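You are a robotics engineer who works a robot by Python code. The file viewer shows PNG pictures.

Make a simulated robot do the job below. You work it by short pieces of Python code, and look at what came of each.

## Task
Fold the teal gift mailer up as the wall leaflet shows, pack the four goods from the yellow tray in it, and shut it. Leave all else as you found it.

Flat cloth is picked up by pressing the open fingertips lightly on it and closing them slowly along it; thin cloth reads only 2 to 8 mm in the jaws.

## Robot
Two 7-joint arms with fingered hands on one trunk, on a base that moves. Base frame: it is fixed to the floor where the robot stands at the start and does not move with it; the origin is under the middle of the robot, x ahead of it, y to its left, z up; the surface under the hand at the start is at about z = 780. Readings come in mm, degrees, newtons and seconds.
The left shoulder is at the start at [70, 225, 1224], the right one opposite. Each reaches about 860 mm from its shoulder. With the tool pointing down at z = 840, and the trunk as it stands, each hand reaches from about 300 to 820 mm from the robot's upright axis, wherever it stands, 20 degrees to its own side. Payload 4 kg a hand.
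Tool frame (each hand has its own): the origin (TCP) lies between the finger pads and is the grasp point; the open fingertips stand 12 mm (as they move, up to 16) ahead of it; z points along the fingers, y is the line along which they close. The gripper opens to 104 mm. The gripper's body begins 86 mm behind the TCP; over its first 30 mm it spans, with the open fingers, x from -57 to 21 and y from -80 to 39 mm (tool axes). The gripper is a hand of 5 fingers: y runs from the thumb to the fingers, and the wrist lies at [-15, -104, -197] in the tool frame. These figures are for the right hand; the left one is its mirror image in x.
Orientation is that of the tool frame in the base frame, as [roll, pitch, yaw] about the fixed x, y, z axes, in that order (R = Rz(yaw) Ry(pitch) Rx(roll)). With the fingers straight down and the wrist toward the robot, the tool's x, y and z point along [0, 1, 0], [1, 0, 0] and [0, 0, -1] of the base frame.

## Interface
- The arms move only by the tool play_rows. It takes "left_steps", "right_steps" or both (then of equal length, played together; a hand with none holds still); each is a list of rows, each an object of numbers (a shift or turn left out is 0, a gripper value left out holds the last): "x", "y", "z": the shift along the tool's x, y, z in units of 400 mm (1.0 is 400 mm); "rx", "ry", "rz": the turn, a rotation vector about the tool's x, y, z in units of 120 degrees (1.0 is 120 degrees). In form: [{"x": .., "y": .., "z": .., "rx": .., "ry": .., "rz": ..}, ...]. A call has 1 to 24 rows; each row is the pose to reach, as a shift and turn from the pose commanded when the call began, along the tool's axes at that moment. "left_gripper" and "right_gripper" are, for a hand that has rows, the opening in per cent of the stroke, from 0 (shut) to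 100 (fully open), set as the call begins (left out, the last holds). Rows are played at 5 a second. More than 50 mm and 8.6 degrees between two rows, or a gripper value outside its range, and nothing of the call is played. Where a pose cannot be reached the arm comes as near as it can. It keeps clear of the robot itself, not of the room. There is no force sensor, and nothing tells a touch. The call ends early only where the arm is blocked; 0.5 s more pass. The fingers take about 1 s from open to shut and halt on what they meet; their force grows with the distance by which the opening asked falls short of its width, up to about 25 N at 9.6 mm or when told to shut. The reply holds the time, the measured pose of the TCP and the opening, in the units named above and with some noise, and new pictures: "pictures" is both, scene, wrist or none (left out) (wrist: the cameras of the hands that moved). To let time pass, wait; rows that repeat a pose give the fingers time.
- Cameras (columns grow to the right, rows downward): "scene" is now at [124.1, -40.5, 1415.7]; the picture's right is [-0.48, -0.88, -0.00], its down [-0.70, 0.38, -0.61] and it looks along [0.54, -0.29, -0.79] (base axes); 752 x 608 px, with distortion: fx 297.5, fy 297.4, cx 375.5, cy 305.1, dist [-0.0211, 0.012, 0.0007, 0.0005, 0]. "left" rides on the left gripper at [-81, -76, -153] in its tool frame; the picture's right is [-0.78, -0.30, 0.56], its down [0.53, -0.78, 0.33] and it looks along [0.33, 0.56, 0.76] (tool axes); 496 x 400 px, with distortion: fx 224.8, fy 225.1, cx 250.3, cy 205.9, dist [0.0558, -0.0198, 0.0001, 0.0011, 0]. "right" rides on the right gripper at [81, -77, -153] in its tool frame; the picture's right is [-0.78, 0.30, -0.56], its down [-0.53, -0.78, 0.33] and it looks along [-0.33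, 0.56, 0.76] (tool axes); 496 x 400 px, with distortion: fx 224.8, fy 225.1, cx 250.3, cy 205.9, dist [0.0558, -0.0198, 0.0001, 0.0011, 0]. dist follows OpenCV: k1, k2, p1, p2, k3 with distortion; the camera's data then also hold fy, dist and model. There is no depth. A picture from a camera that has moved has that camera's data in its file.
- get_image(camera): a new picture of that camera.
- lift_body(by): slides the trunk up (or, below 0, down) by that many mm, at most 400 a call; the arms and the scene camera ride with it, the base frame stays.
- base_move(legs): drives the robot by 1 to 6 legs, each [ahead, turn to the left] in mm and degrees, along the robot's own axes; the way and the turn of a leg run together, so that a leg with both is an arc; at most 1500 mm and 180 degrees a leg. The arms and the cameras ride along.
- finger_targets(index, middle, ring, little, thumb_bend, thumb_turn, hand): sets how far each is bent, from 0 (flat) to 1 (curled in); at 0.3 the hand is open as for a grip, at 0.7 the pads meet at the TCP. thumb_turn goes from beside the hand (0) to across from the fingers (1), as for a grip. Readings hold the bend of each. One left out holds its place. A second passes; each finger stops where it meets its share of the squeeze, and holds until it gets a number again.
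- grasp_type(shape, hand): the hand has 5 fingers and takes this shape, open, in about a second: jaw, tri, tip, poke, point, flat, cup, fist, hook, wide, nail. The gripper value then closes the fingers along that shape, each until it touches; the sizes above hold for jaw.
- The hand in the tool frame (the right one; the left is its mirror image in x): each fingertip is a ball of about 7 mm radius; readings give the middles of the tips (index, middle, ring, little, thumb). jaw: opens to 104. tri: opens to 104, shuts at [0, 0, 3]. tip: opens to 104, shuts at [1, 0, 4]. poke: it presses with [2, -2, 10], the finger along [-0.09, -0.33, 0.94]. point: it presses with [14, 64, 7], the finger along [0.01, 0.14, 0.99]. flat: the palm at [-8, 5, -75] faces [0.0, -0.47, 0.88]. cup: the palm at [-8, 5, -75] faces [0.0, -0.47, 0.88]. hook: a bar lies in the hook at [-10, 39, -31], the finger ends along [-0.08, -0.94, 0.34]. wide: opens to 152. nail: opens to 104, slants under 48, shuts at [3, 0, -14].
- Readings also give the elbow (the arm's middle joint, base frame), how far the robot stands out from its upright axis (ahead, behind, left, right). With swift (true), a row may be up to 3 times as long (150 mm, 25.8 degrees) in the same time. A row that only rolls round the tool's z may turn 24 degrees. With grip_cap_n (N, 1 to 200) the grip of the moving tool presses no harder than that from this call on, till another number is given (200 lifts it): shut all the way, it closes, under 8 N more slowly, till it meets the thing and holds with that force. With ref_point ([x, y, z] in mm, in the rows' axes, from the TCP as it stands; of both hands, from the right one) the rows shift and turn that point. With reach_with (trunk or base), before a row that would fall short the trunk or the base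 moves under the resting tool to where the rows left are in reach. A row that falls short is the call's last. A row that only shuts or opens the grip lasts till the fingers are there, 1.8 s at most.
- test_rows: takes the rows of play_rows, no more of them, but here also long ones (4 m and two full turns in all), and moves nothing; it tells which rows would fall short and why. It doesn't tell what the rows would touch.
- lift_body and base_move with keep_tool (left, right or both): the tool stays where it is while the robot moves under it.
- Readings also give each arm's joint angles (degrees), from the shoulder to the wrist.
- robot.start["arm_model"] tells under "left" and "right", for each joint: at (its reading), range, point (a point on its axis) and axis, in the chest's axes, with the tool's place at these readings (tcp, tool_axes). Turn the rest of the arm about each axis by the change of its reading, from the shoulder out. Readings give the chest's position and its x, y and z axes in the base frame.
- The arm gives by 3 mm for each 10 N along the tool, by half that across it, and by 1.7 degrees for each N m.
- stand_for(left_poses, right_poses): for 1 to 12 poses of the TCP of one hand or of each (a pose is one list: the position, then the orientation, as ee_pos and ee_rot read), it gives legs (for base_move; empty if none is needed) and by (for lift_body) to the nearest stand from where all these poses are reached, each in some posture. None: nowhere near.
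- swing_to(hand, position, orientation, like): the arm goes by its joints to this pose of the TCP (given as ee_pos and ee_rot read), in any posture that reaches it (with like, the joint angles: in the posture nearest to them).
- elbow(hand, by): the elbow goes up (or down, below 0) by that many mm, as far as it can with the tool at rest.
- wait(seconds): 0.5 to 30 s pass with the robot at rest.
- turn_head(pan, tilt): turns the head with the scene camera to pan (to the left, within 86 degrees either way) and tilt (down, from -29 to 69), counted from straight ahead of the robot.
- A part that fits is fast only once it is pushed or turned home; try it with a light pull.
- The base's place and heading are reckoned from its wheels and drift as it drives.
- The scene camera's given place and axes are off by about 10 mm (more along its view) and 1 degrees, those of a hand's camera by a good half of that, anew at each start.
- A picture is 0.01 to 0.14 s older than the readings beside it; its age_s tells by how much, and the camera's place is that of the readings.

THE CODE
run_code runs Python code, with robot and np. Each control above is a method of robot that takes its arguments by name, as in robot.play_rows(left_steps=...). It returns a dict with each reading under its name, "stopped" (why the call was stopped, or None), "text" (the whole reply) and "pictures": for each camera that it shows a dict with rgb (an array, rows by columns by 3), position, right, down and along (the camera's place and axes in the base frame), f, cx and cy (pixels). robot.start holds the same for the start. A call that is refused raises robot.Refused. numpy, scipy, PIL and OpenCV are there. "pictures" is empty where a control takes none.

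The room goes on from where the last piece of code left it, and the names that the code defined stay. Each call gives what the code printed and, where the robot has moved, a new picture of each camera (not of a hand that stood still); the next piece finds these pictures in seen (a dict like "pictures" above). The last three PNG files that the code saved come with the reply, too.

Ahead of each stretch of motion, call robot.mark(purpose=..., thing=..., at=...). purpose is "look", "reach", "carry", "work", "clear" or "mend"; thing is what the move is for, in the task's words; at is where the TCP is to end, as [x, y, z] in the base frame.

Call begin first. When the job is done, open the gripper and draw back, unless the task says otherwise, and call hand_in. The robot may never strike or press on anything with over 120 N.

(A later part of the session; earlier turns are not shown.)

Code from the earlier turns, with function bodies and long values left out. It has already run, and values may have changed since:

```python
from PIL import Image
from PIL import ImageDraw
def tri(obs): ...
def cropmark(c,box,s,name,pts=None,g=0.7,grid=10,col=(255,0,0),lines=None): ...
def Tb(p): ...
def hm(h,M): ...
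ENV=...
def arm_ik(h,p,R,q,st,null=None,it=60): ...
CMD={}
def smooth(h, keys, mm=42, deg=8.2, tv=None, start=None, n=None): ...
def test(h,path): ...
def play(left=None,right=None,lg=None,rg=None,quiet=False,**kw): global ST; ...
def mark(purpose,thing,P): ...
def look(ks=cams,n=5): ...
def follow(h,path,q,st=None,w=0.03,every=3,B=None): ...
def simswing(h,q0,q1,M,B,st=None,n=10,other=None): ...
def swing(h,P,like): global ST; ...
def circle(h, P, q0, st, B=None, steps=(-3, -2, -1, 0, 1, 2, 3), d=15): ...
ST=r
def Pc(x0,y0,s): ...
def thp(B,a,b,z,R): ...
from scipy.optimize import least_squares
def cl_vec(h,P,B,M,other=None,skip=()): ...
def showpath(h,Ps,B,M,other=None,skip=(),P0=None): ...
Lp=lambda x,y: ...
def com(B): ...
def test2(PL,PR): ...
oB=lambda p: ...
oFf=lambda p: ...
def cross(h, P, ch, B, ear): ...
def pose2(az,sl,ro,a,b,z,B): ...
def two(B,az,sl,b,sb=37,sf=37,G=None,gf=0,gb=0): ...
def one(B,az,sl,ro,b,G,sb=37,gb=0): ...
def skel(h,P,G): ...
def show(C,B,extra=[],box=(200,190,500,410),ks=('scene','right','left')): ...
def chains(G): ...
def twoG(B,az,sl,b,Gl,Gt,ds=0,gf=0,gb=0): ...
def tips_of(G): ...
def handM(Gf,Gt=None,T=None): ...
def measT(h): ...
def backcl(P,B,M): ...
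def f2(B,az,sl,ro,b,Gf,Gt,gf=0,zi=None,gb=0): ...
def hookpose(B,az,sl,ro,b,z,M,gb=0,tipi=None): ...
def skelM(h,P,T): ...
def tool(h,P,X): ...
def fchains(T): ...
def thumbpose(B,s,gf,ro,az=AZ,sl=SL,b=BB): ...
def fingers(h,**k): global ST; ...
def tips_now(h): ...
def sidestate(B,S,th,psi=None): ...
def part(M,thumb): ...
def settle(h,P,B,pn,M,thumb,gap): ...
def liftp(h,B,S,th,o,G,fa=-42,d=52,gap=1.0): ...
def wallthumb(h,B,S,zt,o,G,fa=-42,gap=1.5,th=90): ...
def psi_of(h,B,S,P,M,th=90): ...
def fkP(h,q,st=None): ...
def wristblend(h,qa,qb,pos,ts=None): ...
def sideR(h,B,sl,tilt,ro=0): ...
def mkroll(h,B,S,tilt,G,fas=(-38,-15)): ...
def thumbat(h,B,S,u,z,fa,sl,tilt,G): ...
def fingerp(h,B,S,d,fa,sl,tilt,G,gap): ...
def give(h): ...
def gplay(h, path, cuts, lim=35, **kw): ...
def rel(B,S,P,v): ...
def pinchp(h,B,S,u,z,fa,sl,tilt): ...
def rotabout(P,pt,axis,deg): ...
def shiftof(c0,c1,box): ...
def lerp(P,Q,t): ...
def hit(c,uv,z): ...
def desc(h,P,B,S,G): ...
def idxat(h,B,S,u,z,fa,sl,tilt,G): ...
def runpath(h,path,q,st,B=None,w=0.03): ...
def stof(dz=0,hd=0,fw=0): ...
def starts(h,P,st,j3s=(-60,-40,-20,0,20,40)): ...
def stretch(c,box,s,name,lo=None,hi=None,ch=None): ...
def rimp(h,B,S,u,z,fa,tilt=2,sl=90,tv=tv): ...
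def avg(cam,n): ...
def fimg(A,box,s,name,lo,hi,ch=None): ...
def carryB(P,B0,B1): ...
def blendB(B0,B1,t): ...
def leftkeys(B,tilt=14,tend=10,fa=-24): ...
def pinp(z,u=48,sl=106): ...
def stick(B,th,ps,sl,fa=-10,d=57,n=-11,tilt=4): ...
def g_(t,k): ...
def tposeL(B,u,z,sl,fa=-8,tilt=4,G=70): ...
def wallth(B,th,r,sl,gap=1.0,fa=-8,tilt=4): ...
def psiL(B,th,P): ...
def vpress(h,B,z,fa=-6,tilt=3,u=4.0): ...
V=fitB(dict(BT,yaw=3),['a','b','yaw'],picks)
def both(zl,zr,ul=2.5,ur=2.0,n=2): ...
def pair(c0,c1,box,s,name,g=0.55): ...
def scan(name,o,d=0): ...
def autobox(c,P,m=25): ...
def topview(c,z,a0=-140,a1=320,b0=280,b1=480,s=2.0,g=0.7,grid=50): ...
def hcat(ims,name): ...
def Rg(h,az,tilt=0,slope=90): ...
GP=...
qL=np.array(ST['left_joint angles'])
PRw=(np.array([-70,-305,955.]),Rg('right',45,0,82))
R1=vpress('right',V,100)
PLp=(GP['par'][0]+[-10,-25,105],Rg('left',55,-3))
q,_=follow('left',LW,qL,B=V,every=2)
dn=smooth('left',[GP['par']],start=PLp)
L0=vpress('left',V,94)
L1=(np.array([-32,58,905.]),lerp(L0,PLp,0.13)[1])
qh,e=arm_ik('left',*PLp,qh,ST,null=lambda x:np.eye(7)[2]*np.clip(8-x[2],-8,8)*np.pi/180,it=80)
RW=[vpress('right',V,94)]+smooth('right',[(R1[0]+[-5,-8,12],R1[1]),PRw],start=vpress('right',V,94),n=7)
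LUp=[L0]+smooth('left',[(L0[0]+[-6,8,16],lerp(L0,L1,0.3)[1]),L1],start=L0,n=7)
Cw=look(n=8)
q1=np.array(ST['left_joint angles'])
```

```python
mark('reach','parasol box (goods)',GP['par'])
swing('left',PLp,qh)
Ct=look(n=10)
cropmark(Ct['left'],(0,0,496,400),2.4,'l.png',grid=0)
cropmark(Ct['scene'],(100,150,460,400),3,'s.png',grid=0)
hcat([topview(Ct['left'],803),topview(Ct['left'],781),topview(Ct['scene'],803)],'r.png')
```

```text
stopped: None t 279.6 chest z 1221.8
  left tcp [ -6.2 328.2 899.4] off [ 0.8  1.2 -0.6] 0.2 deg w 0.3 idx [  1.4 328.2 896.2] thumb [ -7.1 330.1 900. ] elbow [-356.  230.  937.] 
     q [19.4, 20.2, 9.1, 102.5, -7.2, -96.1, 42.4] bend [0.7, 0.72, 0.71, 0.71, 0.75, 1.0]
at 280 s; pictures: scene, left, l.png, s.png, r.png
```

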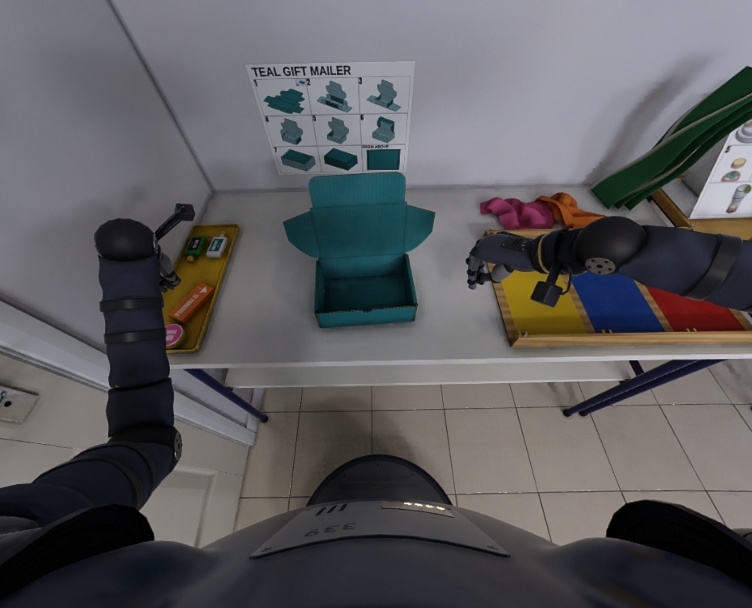

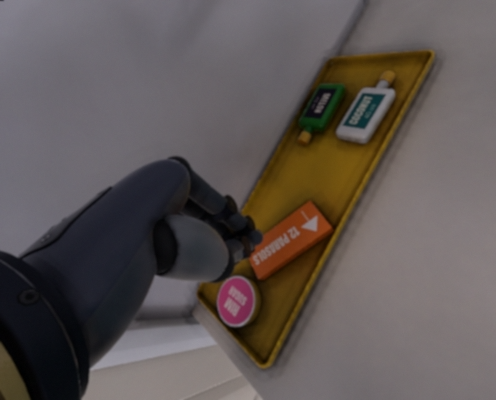

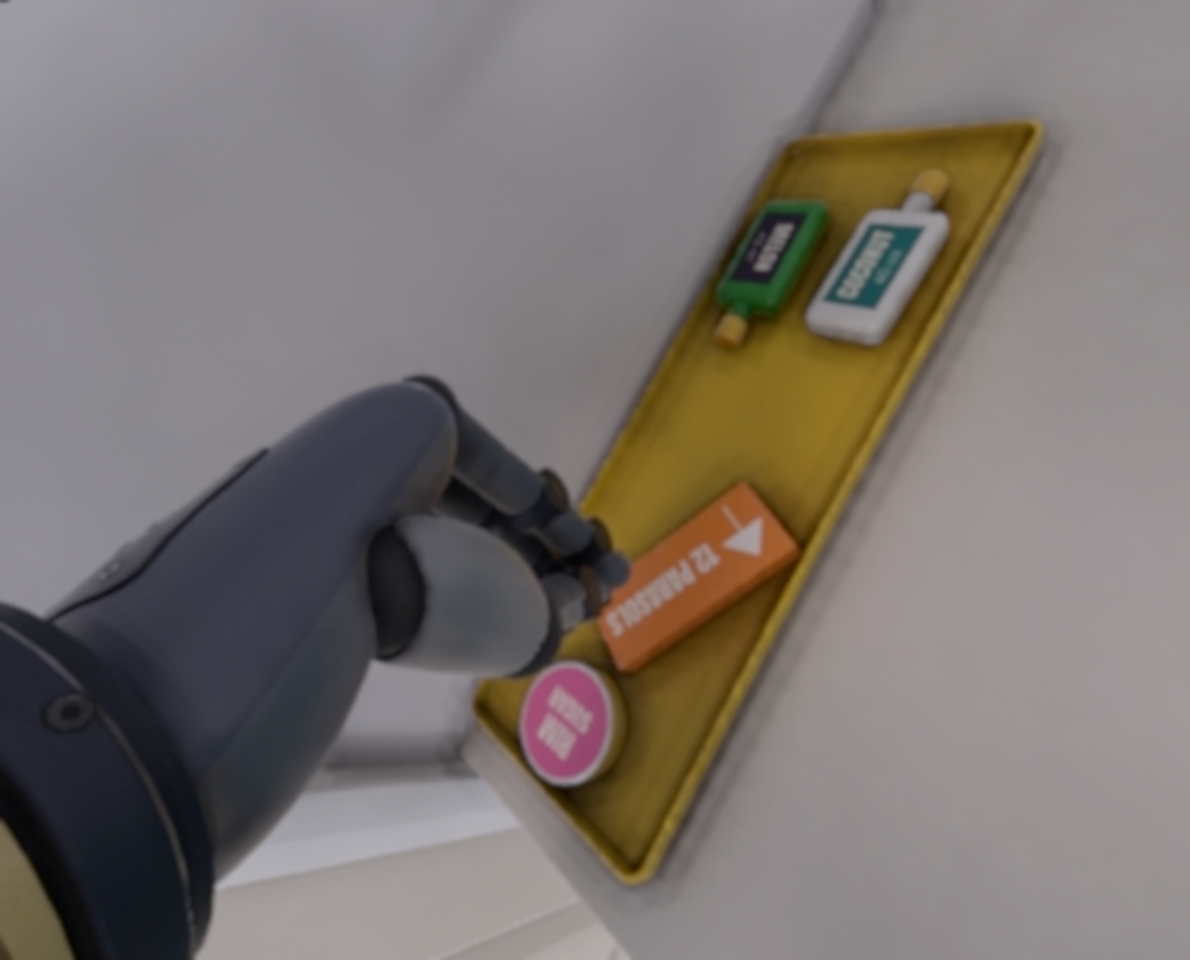

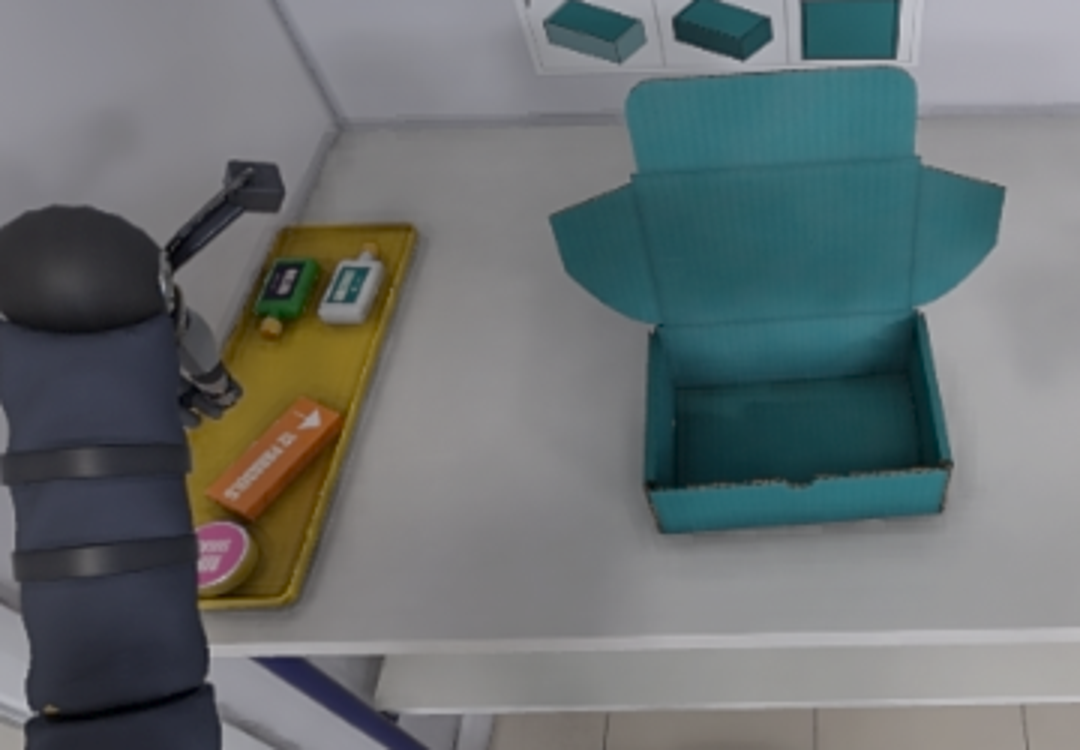

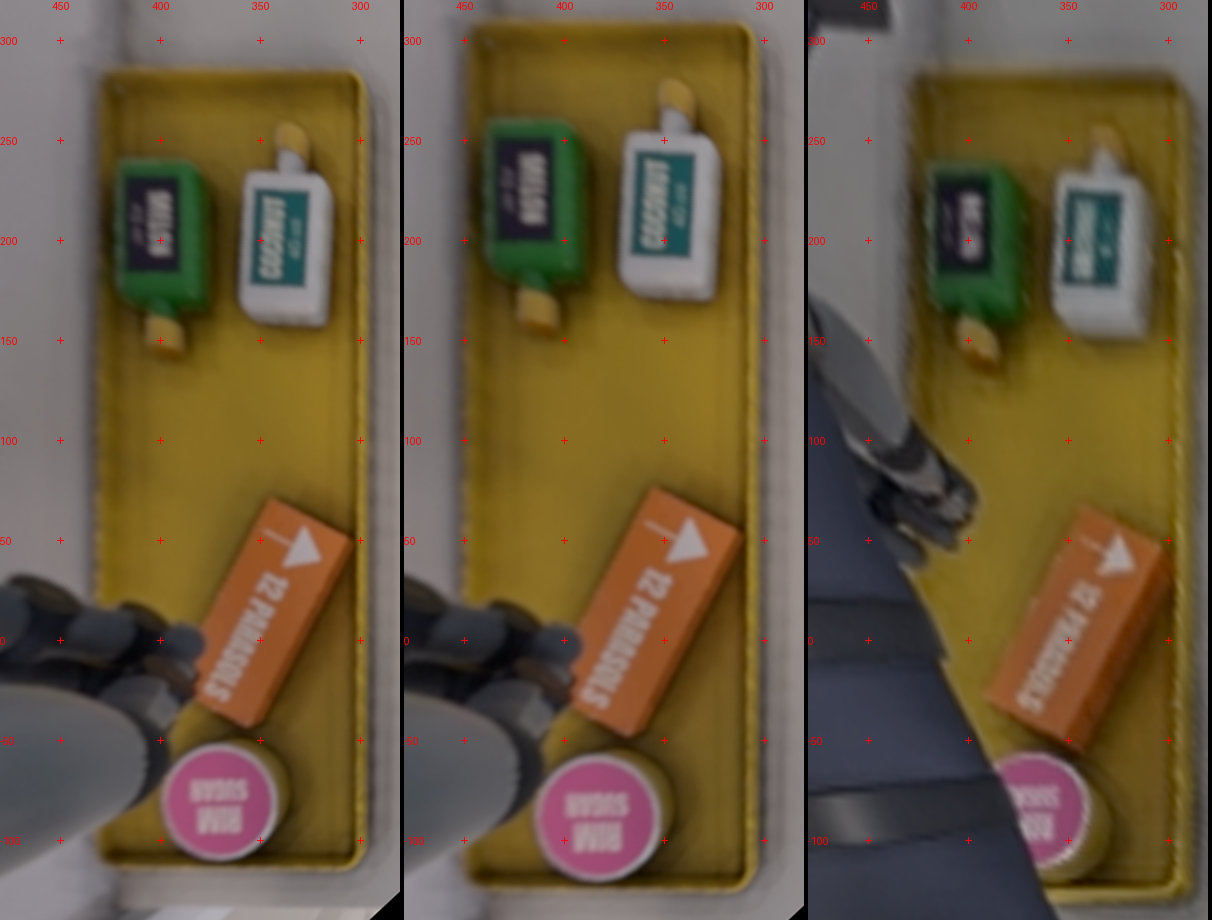

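```python
Ct=look(n=24)
cropmark(Ct['left'],(190,190,350,375),6,'l.png',grid=0,g=0.6)
cropmark(Ct['left'],(280,40,445,160),7,'r.png',grid=0,g=0.6)
cropmark(Ct['scene'],(150,215,250,360),8,'s.png',grid=0,g=0.6)
```

```text
at 280 s; pictures: l.png, r.png, s.png
```

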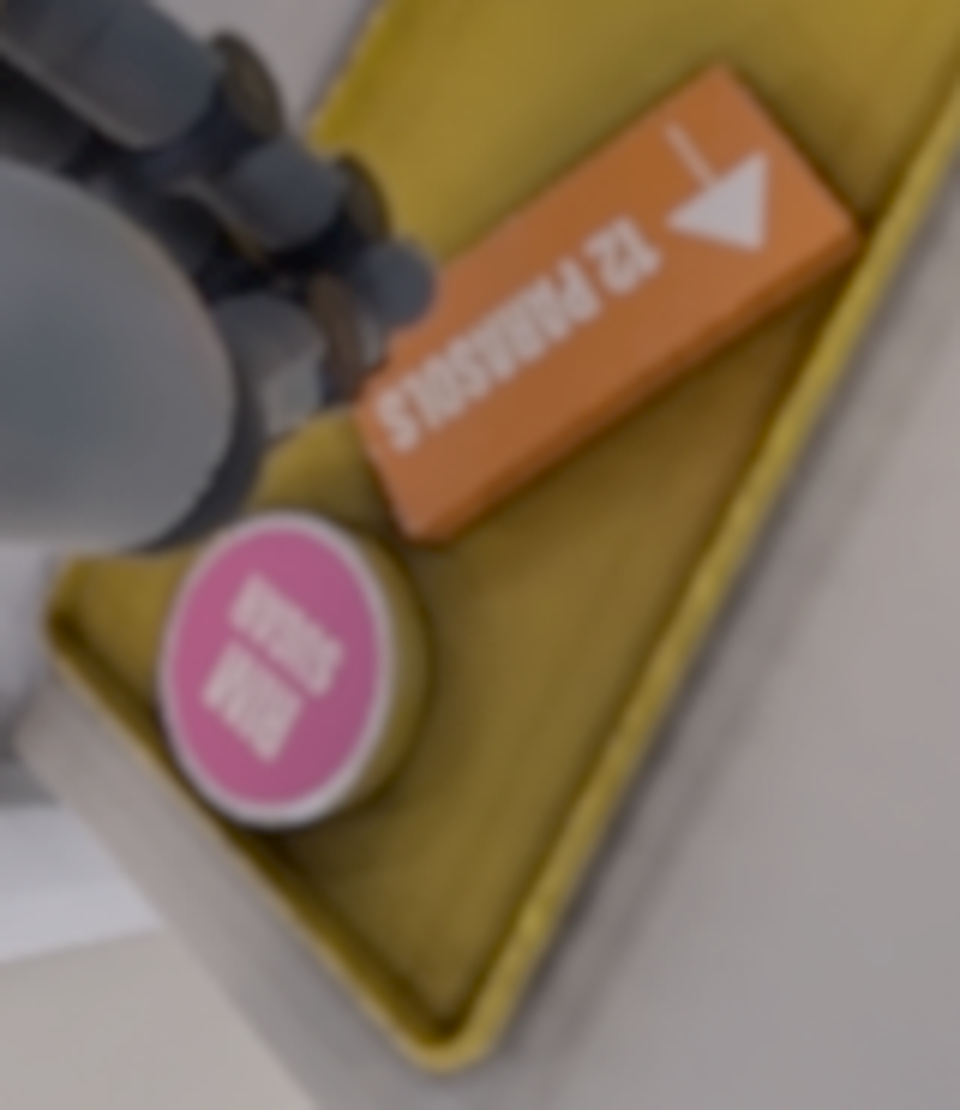

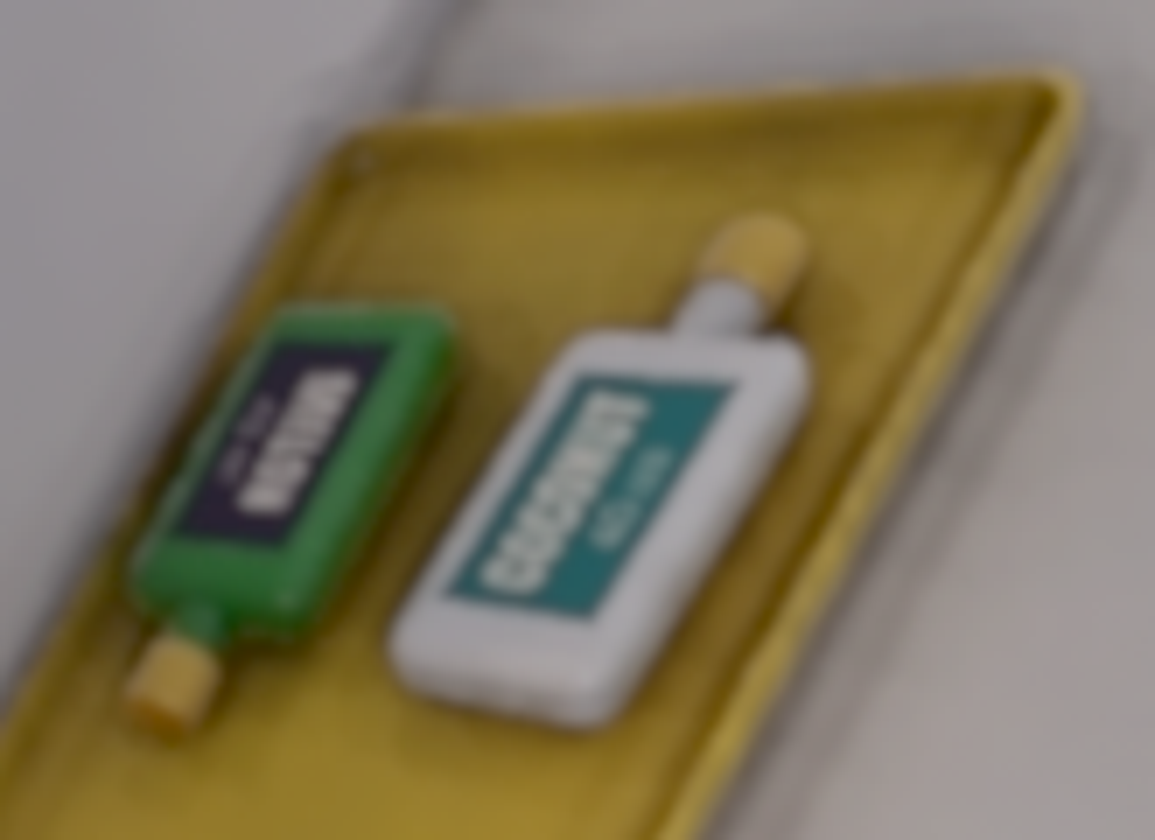

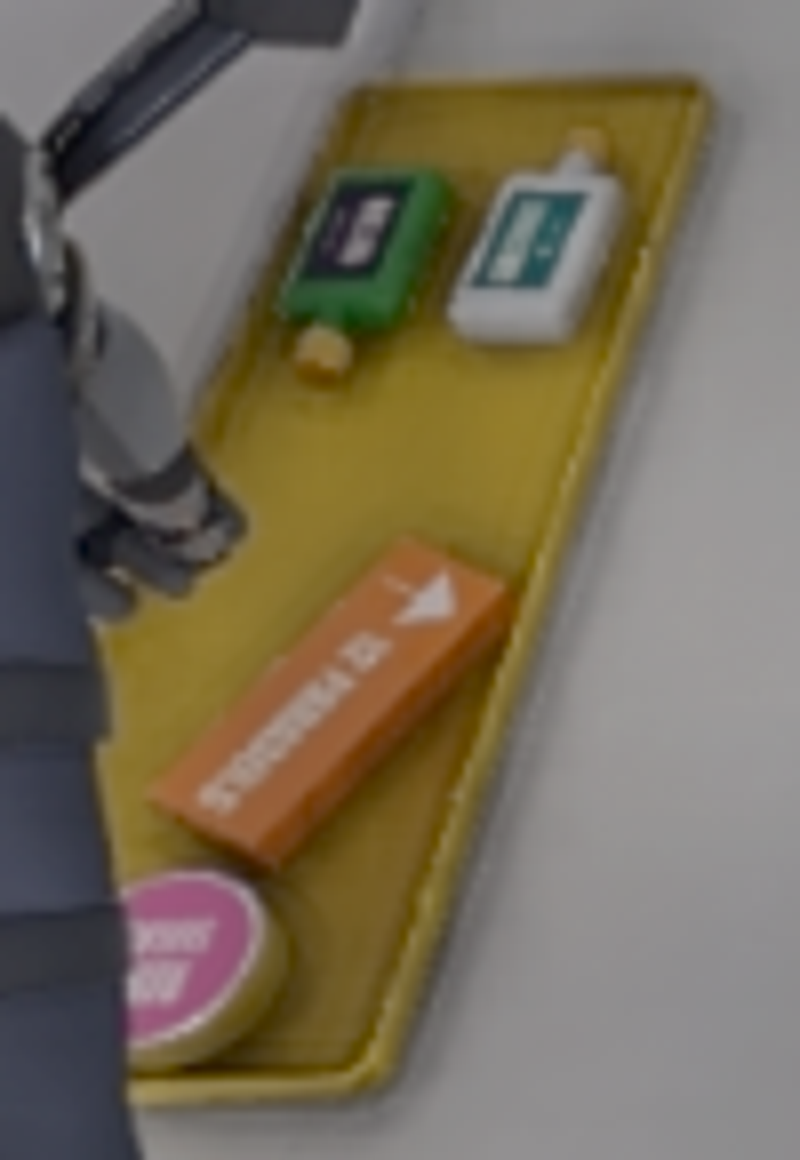

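```python
A1=Pc(190,190,6); A2=Pc(280,40,7); A3=Pc(150,215,8); cl,cs=Ct['left'],Ct['scene']
pts={'par FL':(A1(722,62),A3(403,538)),'par FR':(A1(857,225),A3(505,586)),'par NR':(A1(412,540),A3(247,847)),'par NL':(A1(348,412),A3(152,793)),'par NRbot':(A1(447,541),A3(277,868)),
'arrow tip':(A1(757,252),A3(457,615)),'arrow2':(A1(662,223),A3(392,622)),
'tin txt':(A1(272,670),A3(170,959)),
'w lab FL':(A2(577,376),A3(512,191)),'w lab FR':(A2(739,383),A3(590,194)),'w lab NR':(A2(594,620),A3(546,291)),'w lab NL':(A2(441,597),A3(467,286)),
'g lab FL':(A2(277,341),A3(340,179)),'g lab FR':(A2(397,343),A3(414,181)),'g lab NR':(A2(284,548),A3(371,283)),'g lab NL':(A2(171,535),A3(299,279)),
'g cap end':(A2(160,716),A3(322,371)),'w cap':(A2(755,252),A3(588,143)),
'tray FR':(A2(1066,80),A3(704,84)),'tray FL':(A2(345,135),A3(350,90)),'tray NR':(A1(447,1055),A3(368,1083))}
for n,(u1,u2) in pts.items():
    p,e=tri([(cl,u1),(cs,u2)]); print(n,Tb(p).round(1),np.round(e,1),' at797:',Tb(hit(cl,u1,797)).round(1)[:2])
```

```text
par FL [ 73.7 348.8 795. ] [0. 0.]  at797: [ 73.2 347.8]
par FR [ 52.9 308.5 795.3] [0.3 0.1]  at797: [ 52.7 307.6]
par NR [-45.1 358.3 797.6] [0.2 0.1]  at797: [-45.1 358.3]
par NL [-30.6 384.7 805.6] [2.1 1.3]  at797: [-31.2 387.1]
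par NRbot [-43.8 358.4 782.5] [0.1 0.1]  at797: [-41.  351.2]
arrow tip [ 40.4 321.4 796.4] [0.9 0.4]  at797: [ 40.  322.1]
arrow2 [ 37.4 341.  797.8] [0.9 0.5]  at797: [ 37.1 342.5]
tin txt [-83.1 369.8 798.8] [1.4 0.9]  at797: [-84.5 372.9]
w lab FL [229.5 355.  798.6] [0.5 0.2]  at797: [230.3 356. ]
w lab FR [233.3 329.6 792.9] [0.1 0. ]  at797: [229.6 328. ]
w lab NR [181.6 330.3 796.4] [0.3 0.1]  at797: [181.  330.3]
w lab NL [178.4 354.7 803.1] [0.6 0.2]  at797: [182.1 358.4]
g lab FL [223.4 409.1 812.7] [0.5 0.2]  at797: [237.1 421.8]
g lab FR [236.6 393.7 797.9] [0.5 0.2]  at797: [237.  394.8]
g lab NR [192.3 398.  791.9] [0.1 0. ]  at797: [188.8 394.4]
g lab NL [186.1 417.5 801.1] [0.3 0.2]  at797: [189.  421.2]
g cap end [151.4 403.9 791.3] [0.6 0.4]  at797: [148.2 400.9]
w cap [266.1 341.3 787.5] [0.1 0. ]  at797: [256.8 337.1]
tray FR [303.2 307.9 783.3] [1.  0.3]  at797: [289.6 303.7]
tray FL [293.1 436.9 793. ] [0.5 0.2]  at797: [289.4 433.3]
tray NR [-117.9  307.4  784.9] [1.3 0.7]  at797: [-112.9  304.9]
at 280 s; pictures: none, as the robot has not moved
```

```python
for G in (14,59,70,118): 
    M=hm('left',handM(G)); s=M[M[:,2]>-70]; print(G,'y',(s[:,1]-s[:,3]).min().round(),(s[:,1]+s[:,3]).max().round(),'x',(s[:,0]-s[:,3]).min().round(),(s[:,0]+s[:,3]).max().round(), tips_of(G).round(1).tolist())
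def rectpts(x0,x1,y0,y1,d=6):
    xs=np.linspace(x0,x1,int((x1-x0)/d)+2); ys=np.linspace(y0,y1,int((y1-y0)/d)+2)
    return np.array([(x,y) for x in xs for y in (y0,y1)]+[(x,y) for y in ys for x in (x0,x1)])
def sdrect(P,x0,x1,y0,y1):
    dx=np.maximum(x0-P[:,0],P[:,0]-x1); dy=np.maximum(y0-P[:,1],P[:,1]-y1)
    return np.hypot(np.maximum(dx,0),np.maximum(dy,0))+np.minimum(np.maximum(dx,dy),0)
# items in the left tool's xy (z down): outline, sdf, width
th=np.linspace(0,2*np.pi,24,endpoint=False)
IT={'par':dict(o=rectpts(-61,49,-22.5,22.5),f=lambda P:sdrect(P,-61,49,-22.5,22.5),w=45),
    'tin':dict(o=np.c_[6+29*np.cos(th),29*np.sin(th)],f=lambda P:np.hypot(P[:,0]-6,P[:,1])-29,w=58),
    'white':dict(o=np.r_[rectpts(-29,39,-20,20),rectpts(-58,-29,-8,8)],f=lambda P:np.minimum(sdrect(P,-29,39,-20,20),sdrect(P,-58,-29,-8,8)),w=40),
    'green':dict(o=np.r_[rectpts(-27,41,-20,20),rectpts(41,70,-8,8)],f=lambda P:np.minimum(sdrect(P,-27,41,-20,20),sdrect(P,41,70,-8,8)),w=40)}
for k,it in IT.items():
    M=hm('left',handM(14+it['w']+6)); z=13-M[:,2]   # height above the floor
    it['lo']=M[z-M[:,3]<16]; it['hi']=M[z-M[:,3]<78]; it['all']=M; it['z']=z
def T2(x):
    c,s=np.cos(np.radians(x[2])),np.sin(np.radians(x[2])); return np.array([[-s,c],[c,s]]),x[:2]   # columns: tool x, tool y
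def score(x,order,detail=False):
    x=x.reshape(-1,3); out=[]; Ts=[T2(v) for v in x]
    for i,k in enumerate(order):
        it=IT[k]; A,t=Ts[i]; O=it['o']@A.T+t
        out.append((-sdrect(O,-62,71,-94,94).max()+3,k,'zone'))
        H=it['hi'][:,:2]@A.T+t; out.append(((-sdrect(H,-73.5,76,-104.5,104.5)-it['hi'][:,3]).min(),k,'walls'))
        Hh=it['all'][:,:2]@A.T+t; out.append(((73.5+0.077*it['z']-Hh[:,0]-it['all'][:,3]).min(),k,'lid'))
        Lo=it['lo'][:,:2]@A.T+t
        for j in range(i):
            Aj,tj=Ts[j]; f=IT[order[j]]['f']
            out.append((f((O-tj)@Aj).min(),k,order[j])); out.append(((f((Lo-tj)@Aj)-it['lo'][:,3]).min()+1,k,'fing-'+order[j]))
            out.append((it['f']((IT[order[j]]['o']@Aj.T+tj-t)@A).min(),k,order[j]))
    if detail: return sorted((round(float(a),1),b,c) for a,b,c in out)[:8]
    v=np.array([o[0] for o in out]); return v
from scipy.optimize import minimize
import time
def search(order,T=40,seed=0):
    rs=np.random.RandomState(seed); res=[]; t0=time.time(); n=len(order)
    lo=np.tile([-50,-80,-115],n); hi=np.tile([50,80,45],n)
    while time.time()-t0<T:
        x0=rs.uniform(lo,hi)
        s=least_squares(lambda x:np.maximum(7-score(x,order),0)**1.5,x0,bounds=(lo,hi),max_nfev=25)
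        res.append((score(s.x,order).min(),s.x))
    return sorted(res,key=lambda r:-r[0])
res=search(['par','tin','white','green'],T=45)
print(len(res))
for sc,x in res[:6]: print(round(sc,1),x.reshape(-1,3).round().tolist())
```

```text
14 y -46.0 51.0 x -21.0 56.0 [[6.4, 3.8], [6.5, 3.6], [8.0, 0.0], [10.0, -12.0], [-7.5, 2.5]]
59 y -51.0 62.0 x -21.0 57.0 [[28.5, 4.5], [29.6, 3.9], [29.7, 0.0], [31.0, -12.2], [-29.2, 2.3]]
70 y -53.0 64.0 x -21.0 57.0 [[34.2, 4.5], [35.0, 4.1], [35.4, 0.1], [36.6, -12.9], [-35.1, 2.6]]
118 y -67.0 77.0 x -21.0 57.0 [[58.5, 3.0], [58.9, 3.9], [59.4, 0.1], [57.0, -18.7], [-59.4, 2.1]]
204
-2.8 [[5.0, 55.0, -80.0], [-45.0, -11.0, -67.0], [14.0, -37.0, 5.0], [15.0, -39.0, 5.0]]
-4.5 [[22.0, 42.0, 19.0], [-42.0, 52.0, -77.0], [10.0, -59.0, -59.0], [-26.0, -28.0, 31.0]]
-5.1 [[-25.0, -35.0, -7.0], [21.0, -39.0, -91.0], [-32.0, 54.0, -27.0], [21.0, 26.0, 11.0]]
-5.1 [[1.0, -23.0, -83.0], [6.0, -76.0, -13.0], [2.0, 38.0, -50.0], [4.0, 38.0, -38.0]]
-5.2 [[26.0, 41.0, 26.0], [-45.0, 54.0, -67.0], [-29.0, -9.0, -34.0], [29.0, -69.0, 30.0]]
-5.3 [[10.0, 58.0, -85.0], [-42.0, -1.0, -63.0], [27.0, -10.0, 27.0], [-24.0, -69.0, -19.0]]
at 280 s; pictures: none, as the robot has not moved
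```

```python
def search(order,T=40,seed=0,tgt=10,azr=(-100,35)):
    rs=np.random.RandomState(seed); res=[]; t0=time.time(); n=len(order)
    lo=np.tile([-50,-80,azr[0]],n); hi=np.tile([50,80,azr[1]],n)
    while time.time()-t0<T:
        x0=rs.uniform(lo,hi)
        s=least_squares(lambda x:np.maximum(tgt-score(x,order),0)**2,x0,bounds=(lo,hi),max_nfev=25)
        res.append((score(s.x,order).min(),s.x))
    return sorted(res,key=lambda r:-r[0])
order=['par','tin','white']
res=search(order,T=40)
for sc,x in res[:14]: print(round(sc,1),x.reshape(-1,3).round().tolist())
def drawlay(x,order,s=2.2):
    im=Image.new('RGB',(int(230*s),int(170*s)),'white'); d=ImageDraw.Draw(im); f=lambda p:((115-p[1])*s,(85-p[0])*s)
    d.rectangle([f((73.5,104.5)),f((-73.5,-104.5))],outline='black')
    for v,k,col in zip(x.reshape(-1,3),order,('orange','magenta','gray','green')):
        A,t=T2(v)
        for p in IT[k]['o']@A.T+t: u,w=f(p); d.ellipse([u-2,w-2,u+2,w+2],fill=col)
        for p,r in zip(IT[k]['lo'][:,:2]@A.T+t,IT[k]['lo'][:,3]): u,w=f(p); d.ellipse([u-r*s,w-r*s,u+r*s,w+r*s],outline=col)
    return im
hcat([drawlay(x,order) for sc,x in res[:3]],'s.png')
res2=search(order,T=30,azr=(-45,35))
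for sc,x in res2[:8]: print(round(sc,1),x.reshape(-1,3).round().tolist())
hcat([drawlay(x,order) for sc,x in res2[:3]],'r.png')
```

```text
2.7 [[4.0, 53.0, -69.0], [-20.0, -70.0, 26.0], [16.0, -14.0, 20.0]]
2.6 [[21.0, -29.0, 29.0], [-39.0, -47.0, -62.0], [-21.0, 50.0, -20.0]]
2.4 [[5.0, -46.0, -66.0], [-25.0, -5.0, 35.0], [16.0, 51.0, -91.0]]
2.2 [[8.0, -10.0, -84.0], [3.0, -72.0, -7.0], [-12.0, 55.0, -52.0]]
2.1 [[21.0, -28.0, 28.0], [-39.0, -45.0, -64.0], [-22.0, 51.0, -23.0]]
2.1 [[4.0, -8.0, -66.0], [13.0, -71.0, 21.0], [-24.0, 51.0, -34.0]]
2.0 [[4.0, 53.0, -70.0], [-22.0, -70.0, 28.0], [15.0, -13.0, -84.0]]
1.8 [[5.0, -9.0, -72.0], [10.0, -72.0, 16.0], [-20.0, 52.0, -39.0]]
1.6 [[6.0, -48.0, -65.0], [-23.0, -8.0, 34.0], [10.0, 53.0, -77.0]]
1.4 [[20.0, 34.0, 27.0], [-38.0, 11.0, -66.0], [-17.0, -49.0, -45.0]]
1.2 [[15.0, 51.0, -93.0], [-38.0, -4.0, -62.0], [15.0, -43.0, -82.0]]
1.2 [[7.0, -49.0, -64.0], [4.0, 62.0, -43.0], [-27.0, 6.0, -31.0]]
1.1 [[7.0, -49.0, -65.0], [5.0, 60.0, -24.0], [-27.0, 6.0, -31.0]]
0.9 [[6.0, 8.0, -96.0], [3.0, 59.0, -23.0], [-7.0, -55.0, -58.0]]
-0.0 [[-23.0, 43.0, -19.0], [-20.0, -71.0, -18.0], [26.0, -13.0, 32.0]]
-0.4 [[-23.0, -32.0, -20.0], [24.0, -68.0, 35.0], [-10.0, 54.0, -44.0]]
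-0.7 [[-23.0, 44.0, -20.0], [-19.0, -71.0, 22.0], [20.0, -17.0, 18.0]]
-0.7 [[-24.0, -30.0, 22.0], [-27.0, 60.0, -43.0], [27.0, 12.0, 35.0]]
-0.7 [[-10.0, -19.0, -39.0], [20.0, -73.0, 27.0], [-21.0, 53.0, -16.0]]
-0.8 [[-22.0, -33.0, -22.0], [23.0, -71.0, 31.0], [-22.0, 53.0, -22.0]]
-0.9 [[-24.0, -31.0, 24.0], [-21.0, 60.0, -28.0], [27.0, 10.0, 35.0]]
-1.0 [[-23.0, 44.0, -13.0], [-27.0, -71.0, 31.0], [15.0, -26.0, 3.0]]
at 280 s; pictures: s.png, r.png
```

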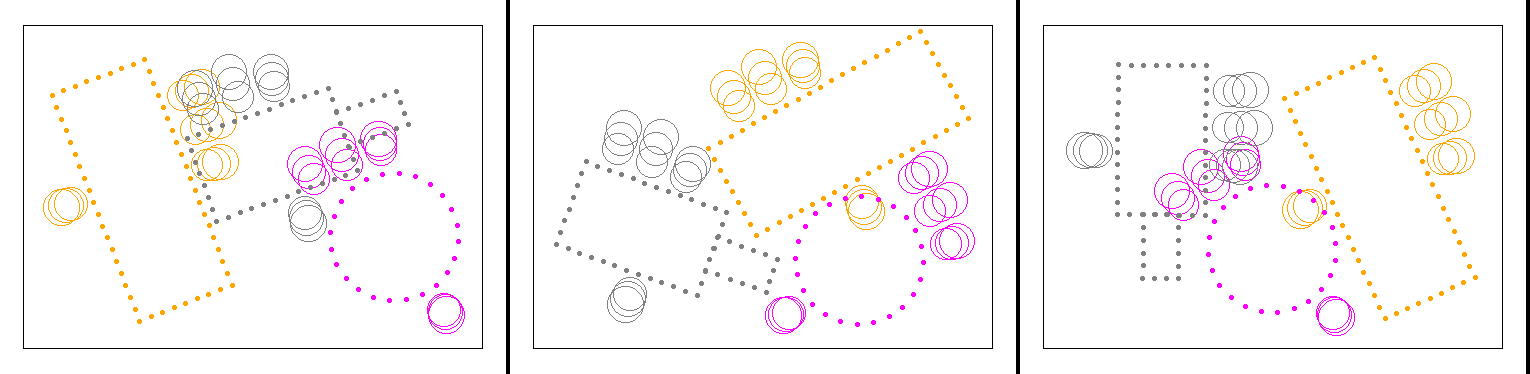

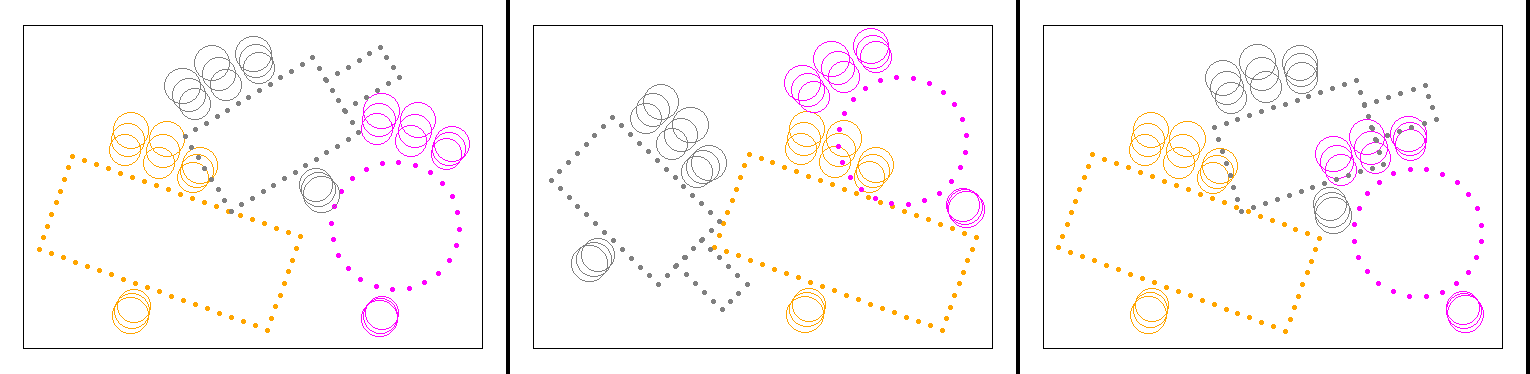

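```python
order=['par','tin']
res=search(order,T=15,tgt=12,azr=(-50,20))
for sc,x in res[:8]: print(round(sc,1),x.reshape(-1,3).round().tolist(),score(x,order,True)[:4])
for x in ([-4,-27,0,-5,50,-35],[-4,-26,-10,-8,52,-40],[-5,36,-10,-10,-66,0],[0,-27,0,-10,54,-45],[-4,33,0,-8,-68,5]):
    print(x,score(np.array(x,float),order,True)[:5])
hcat([drawlay(x,order) for sc,x in res[:3]],'s.png')
```

```text
8.9 [[-1.0, 35.0, -37.0], [4.0, -64.0, 14.0]] [(8.9, 'par', 'zone'), (9.6, 'tin', 'par'), (9.7, 'par', 'walls'), (9.7, 'tin', 'zone')]
8.7 [[-1.0, 36.0, -38.0], [-1.0, -65.0, -10.0]] [(8.7, 'par', 'zone'), (9.3, 'par', 'walls'), (9.4, 'tin', 'zone'), (9.6, 'tin', 'walls')]
8.6 [[-1.0, 36.0, -38.0], [1.0, -64.0, 4.0]] [(8.6, 'par', 'zone'), (9.4, 'par', 'walls'), (9.5, 'tin', 'walls'), (9.6, 'tin', 'par')]
8.6 [[-1.0, 36.0, -37.0], [-1.0, -64.0, -13.0]] [(8.6, 'par', 'zone'), (9.4, 'tin', 'walls'), (9.5, 'tin', 'zone'), (9.6, 'par', 'walls')]
8.6 [[-1.0, 36.0, -38.0], [-1.0, -65.0, -9.0]] [(8.6, 'par', 'zone'), (9.3, 'par', 'walls'), (9.5, 'tin', 'zone'), (9.7, 'tin', 'par')]
8.5 [[-1.0, 36.0, -38.0], [2.0, -63.0, 11.0]] [(8.5, 'par', 'zone'), (8.8, 'par', 'walls'), (9.7, 'tin', 'par'), (10.3, 'tin', 'par')]
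8.4 [[-10.0, -28.0, -0.0], [-4.0, 54.0, -29.0]] [(8.4, 'par', 'zone'), (8.5, 'tin', 'zone'), (9.1, 'tin', 'par'), (9.2, 'tin', 'par')]
8.4 [[-10.0, -28.0, -0.0], [-4.0, 54.0, -28.0]] [(8.4, 'par', 'zone'), (8.4, 'tin', 'zone'), (9.2, 'tin', 'par'), (9.2, 'tin', 'par')]
[-4, -27, 0, -5, 50, -35] [(-1.4, 'tin', 'fing-par'), (4.0, 'tin', 'par'), (4.0, 'tin', 'par'), (9.0, 'par', 'zone'), (11.4, 'tin', 'walls')]
[-4, -26, -10, -8, 52, -40] [(-7.6, 'tin', 'fing-par'), (3.3, 'tin', 'par'), (3.4, 'tin', 'par'), (7.0, 'par', 'zone'), (11.5, 'tin', 'zone')]
[-5, 36, -10, -10, -66, 0] [(5.4, 'tin', 'par'), (5.5, 'tin', 'par'), (8.0, 'tin', 'zone'), (8.8, 'par', 'zone'), (9.6, 'tin', 'walls')]
[0, -27, 0, -10, 54, -45] [(-10.6, 'tin', 'fing-par'), (7.2, 'tin', 'par'), (7.2, 'tin', 'par'), (8.7, 'tin', 'walls'), (9.0, 'par', 'zone')]
[-4, 33, 0, -8, -68, 5] [(5.0, 'tin', 'par'), (5.1, 'tin', 'par'), (6.1, 'tin', 'zone'), (8.0, 'tin', 'fing-par'), (11.7, 'tin', 'walls')]
at 280 s; pictures: s.png
```

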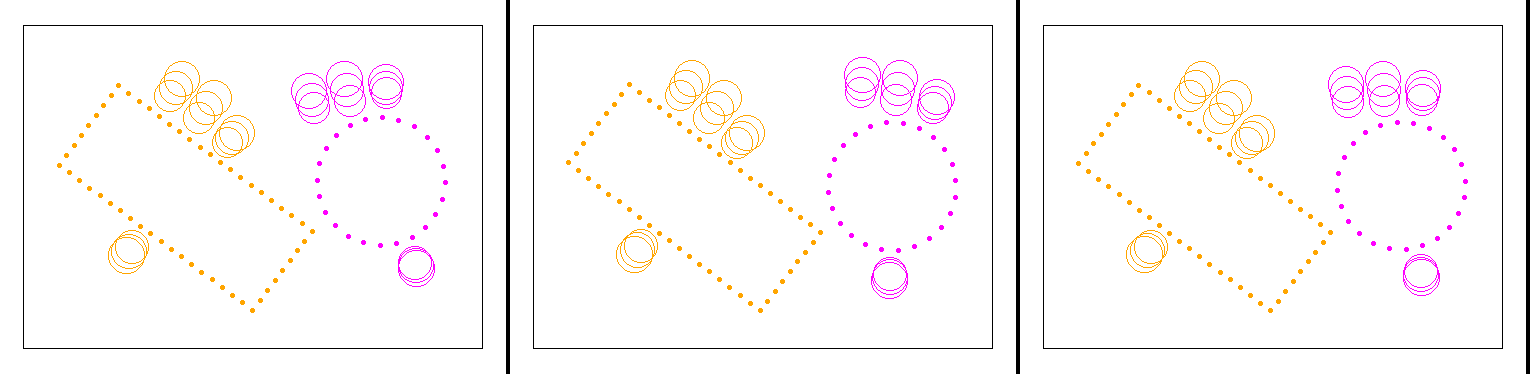

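```python
ENV['tray']=((-122,303,700),(300,443,782))
ENV['trayR']=((-122,303,700),(300,309,790)); ENV['trayN']=((-122,303,700),(-115,443,790)); ENV['trayL']=((-122,437,700),(300,443,790))
Pg=(np.array([8.2,356,795.3]),Rg('left',62.6,-4))
pre=(Pg[0]+[-1,-2,32],Pg[1])
DN=smooth('left',[pre],n=6)+[(Pg[0]+[0,0,14],Pg[1]),Pg]
showpath('left',DN,V,handM(75))
print(test('left',DN))
mark('reach','parasol box (goods)',Pg)
play(left=DN,lg=40)
print(ST['left_fingertips'])
C=look()
cropmark(C['left'],(100,100,420,400),3,'l.png',grid=0,g=0.6)
```

```text
0 [ -5. 330. 891.] d 10 1.0 [(44.3, 'wall', 1), (90.4, 'trayR', 0)]
   1 [ -3. 336. 877.] d 15 1.4 [(39.6, 'wall', 1), (76.8, 'trayR', 0)]
   2 [  0. 341. 864.] d 15 1.4 [(34.5, 'wall', 1), (63.4, 'trayR', 0)]
   3 [  3. 346. 850.] d 15 1.4 [(29.4, 'wall', 1), (50.0, 'trayR', 0)]
   4 [  5. 350. 837.] d 15 1.4 [(24.4, 'wall', 1), (37.2, 'trayR', 0)]
   5 [  7. 354. 827.] d 10 1.0 [(20.9, 'wall', 1), (28.8, 'trayR', 0)]
   6 [  8. 356. 809.] d 18 0.0 [(13.7, 'trayR', 0), (15.4, 'tray', 0)]
   7 [  8. 356. 795.] d 14 0.0 [(1.4, 'tray', 0), (5.1, 'table', 0)]
every row is in reach
stopped: None t 281.7 chest z 1224.1
  left tcp [  8.2 355.5 796.5] off [ 0.  -0.5  1.2] 0.2 deg w 62.5 idx [ 31.1 386.1 793.3] thumb [ -8.8 320.6 792.9] elbow [-363.  213.  927.] 
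     q [17.1, 17.1, 10.0, 85.4, -13.2, -79.1, 52.2] bend [0.46, 0.47, 0.47, 0.46, 0.46, 1.0]
[[-6.0, 37.7, 3.7], [10.9, 36.2, 2.2], [28.0, 37.6, -0.1], [43.0, 40.3, -11.4], [-0.6, -38.8, 3.6]]
at 282 s; pictures: scene, left, l.png
```

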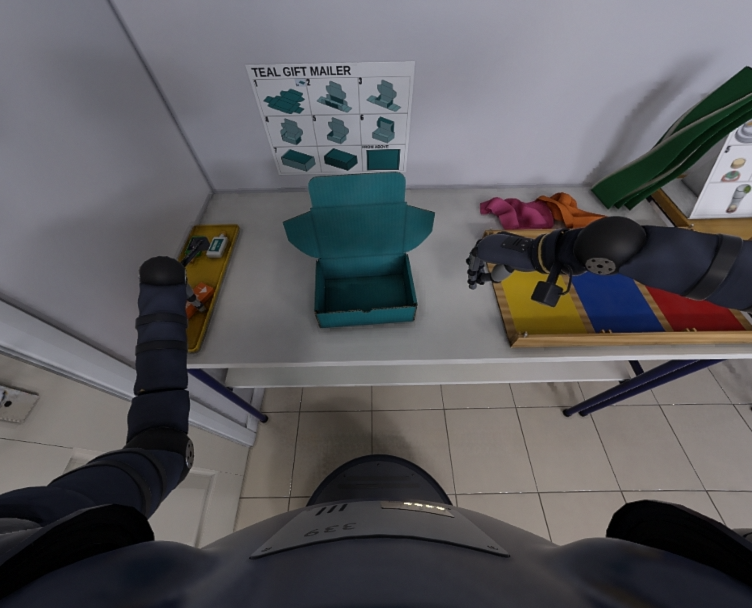

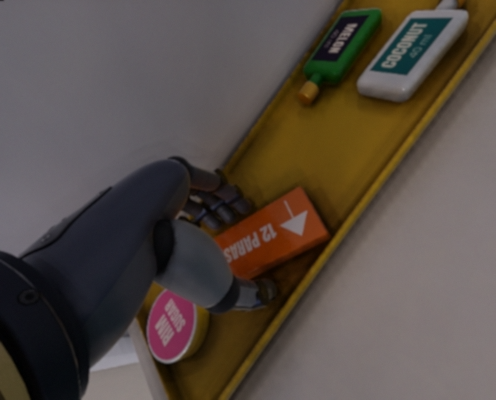

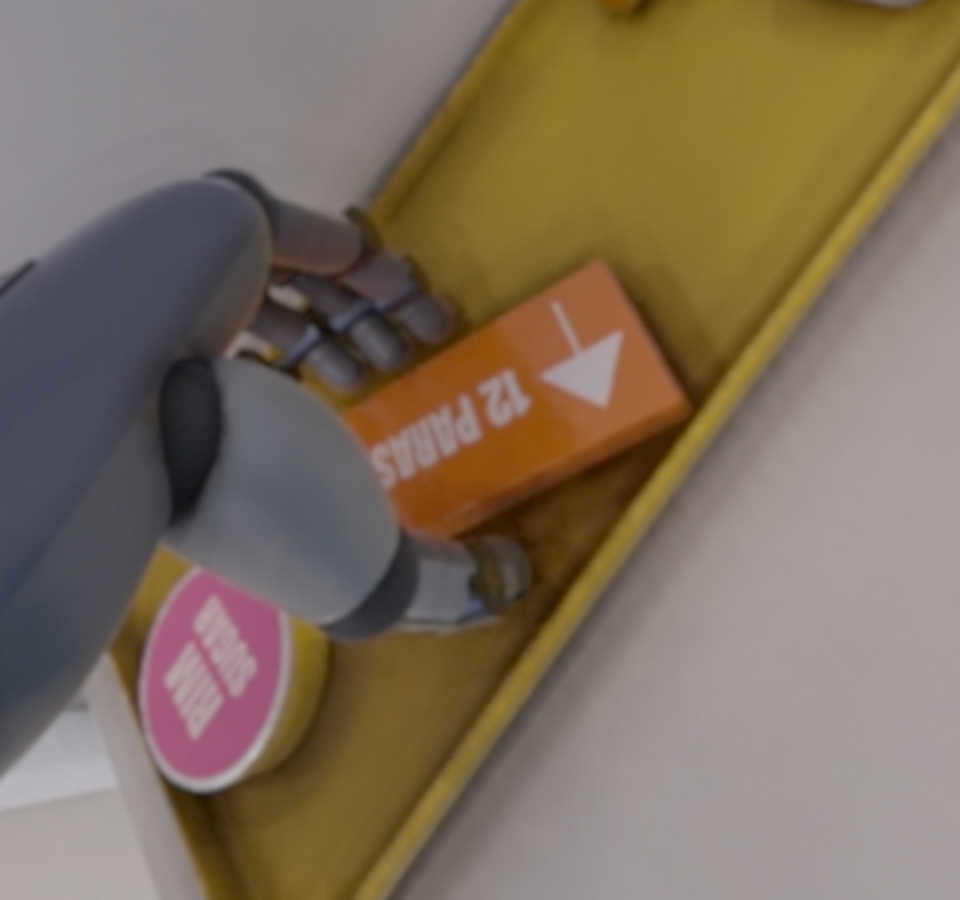

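```python
Cp1=look(n=16)
c2=Cp1['left']; A4=Pc(100,100,3)
for n,u2 in {'par FL':A4(600,261),'par FR':A4(688,399),'arrow tip':A4(605,409),'arrow2':A4(540,378)}.items():
    p,e=tri([(cl,pts[n][0]),(c2,u2)]); print(n,Tb(p).round(1),np.round(e,1),Tb(hit(c2,u2,797)).round(1))
play(left=[CMD['left']],lg=24)
print(ST['left_fingertips'])
C=look()
cropmark(C['left'],(100,100,420,400),3,'l.png',grid=0,g=0.6)
hcat([topview(Ct['left'],797),topview(c2,797),topview(C['left'],797)],'r.png')
```

```text
par FL [ 70.3 344.2 803.7] [1.  1.6] [ 70.6 347.9 797. ]
par FR [ 50.2 302.5 811.8] [0.2 0.3] [ 51.7 307.5 797. ]
arrow tip [ 38.8 318.5 805.9] [0.2 0.3] [ 38.9 322.2 797. ]
arrow2 [ 36.2 340.2 800.7] [0.6 0.9] [ 35.8 341.7 797. ]
stopped: None t 283.0 chest z 1224.0
  left tcp [  8.4 355.6 796. ] off [ 0.2 -0.4  0.7] 0.4 deg w 39.2 idx [ 26.4 375.9 792.2] thumb [ -3.7 329.6 793.1] elbow [-362.  215.  929.] 
     q [17.2, 17.1, 10.0, 85.3, -13.3, -79.0, 52.2] bend [0.55, 0.56, 0.56, 0.6, 0.55, 1.0]
[[-6.4, 26.2, 4.4], [10.4, 26.3, 3.6], [28.4, 24.9, -0.4], [41.7, 22.3, -12.0], [-1.1, -28.7, 2.8]]
at 283 s; pictures: scene, left, l.png, r.png
```

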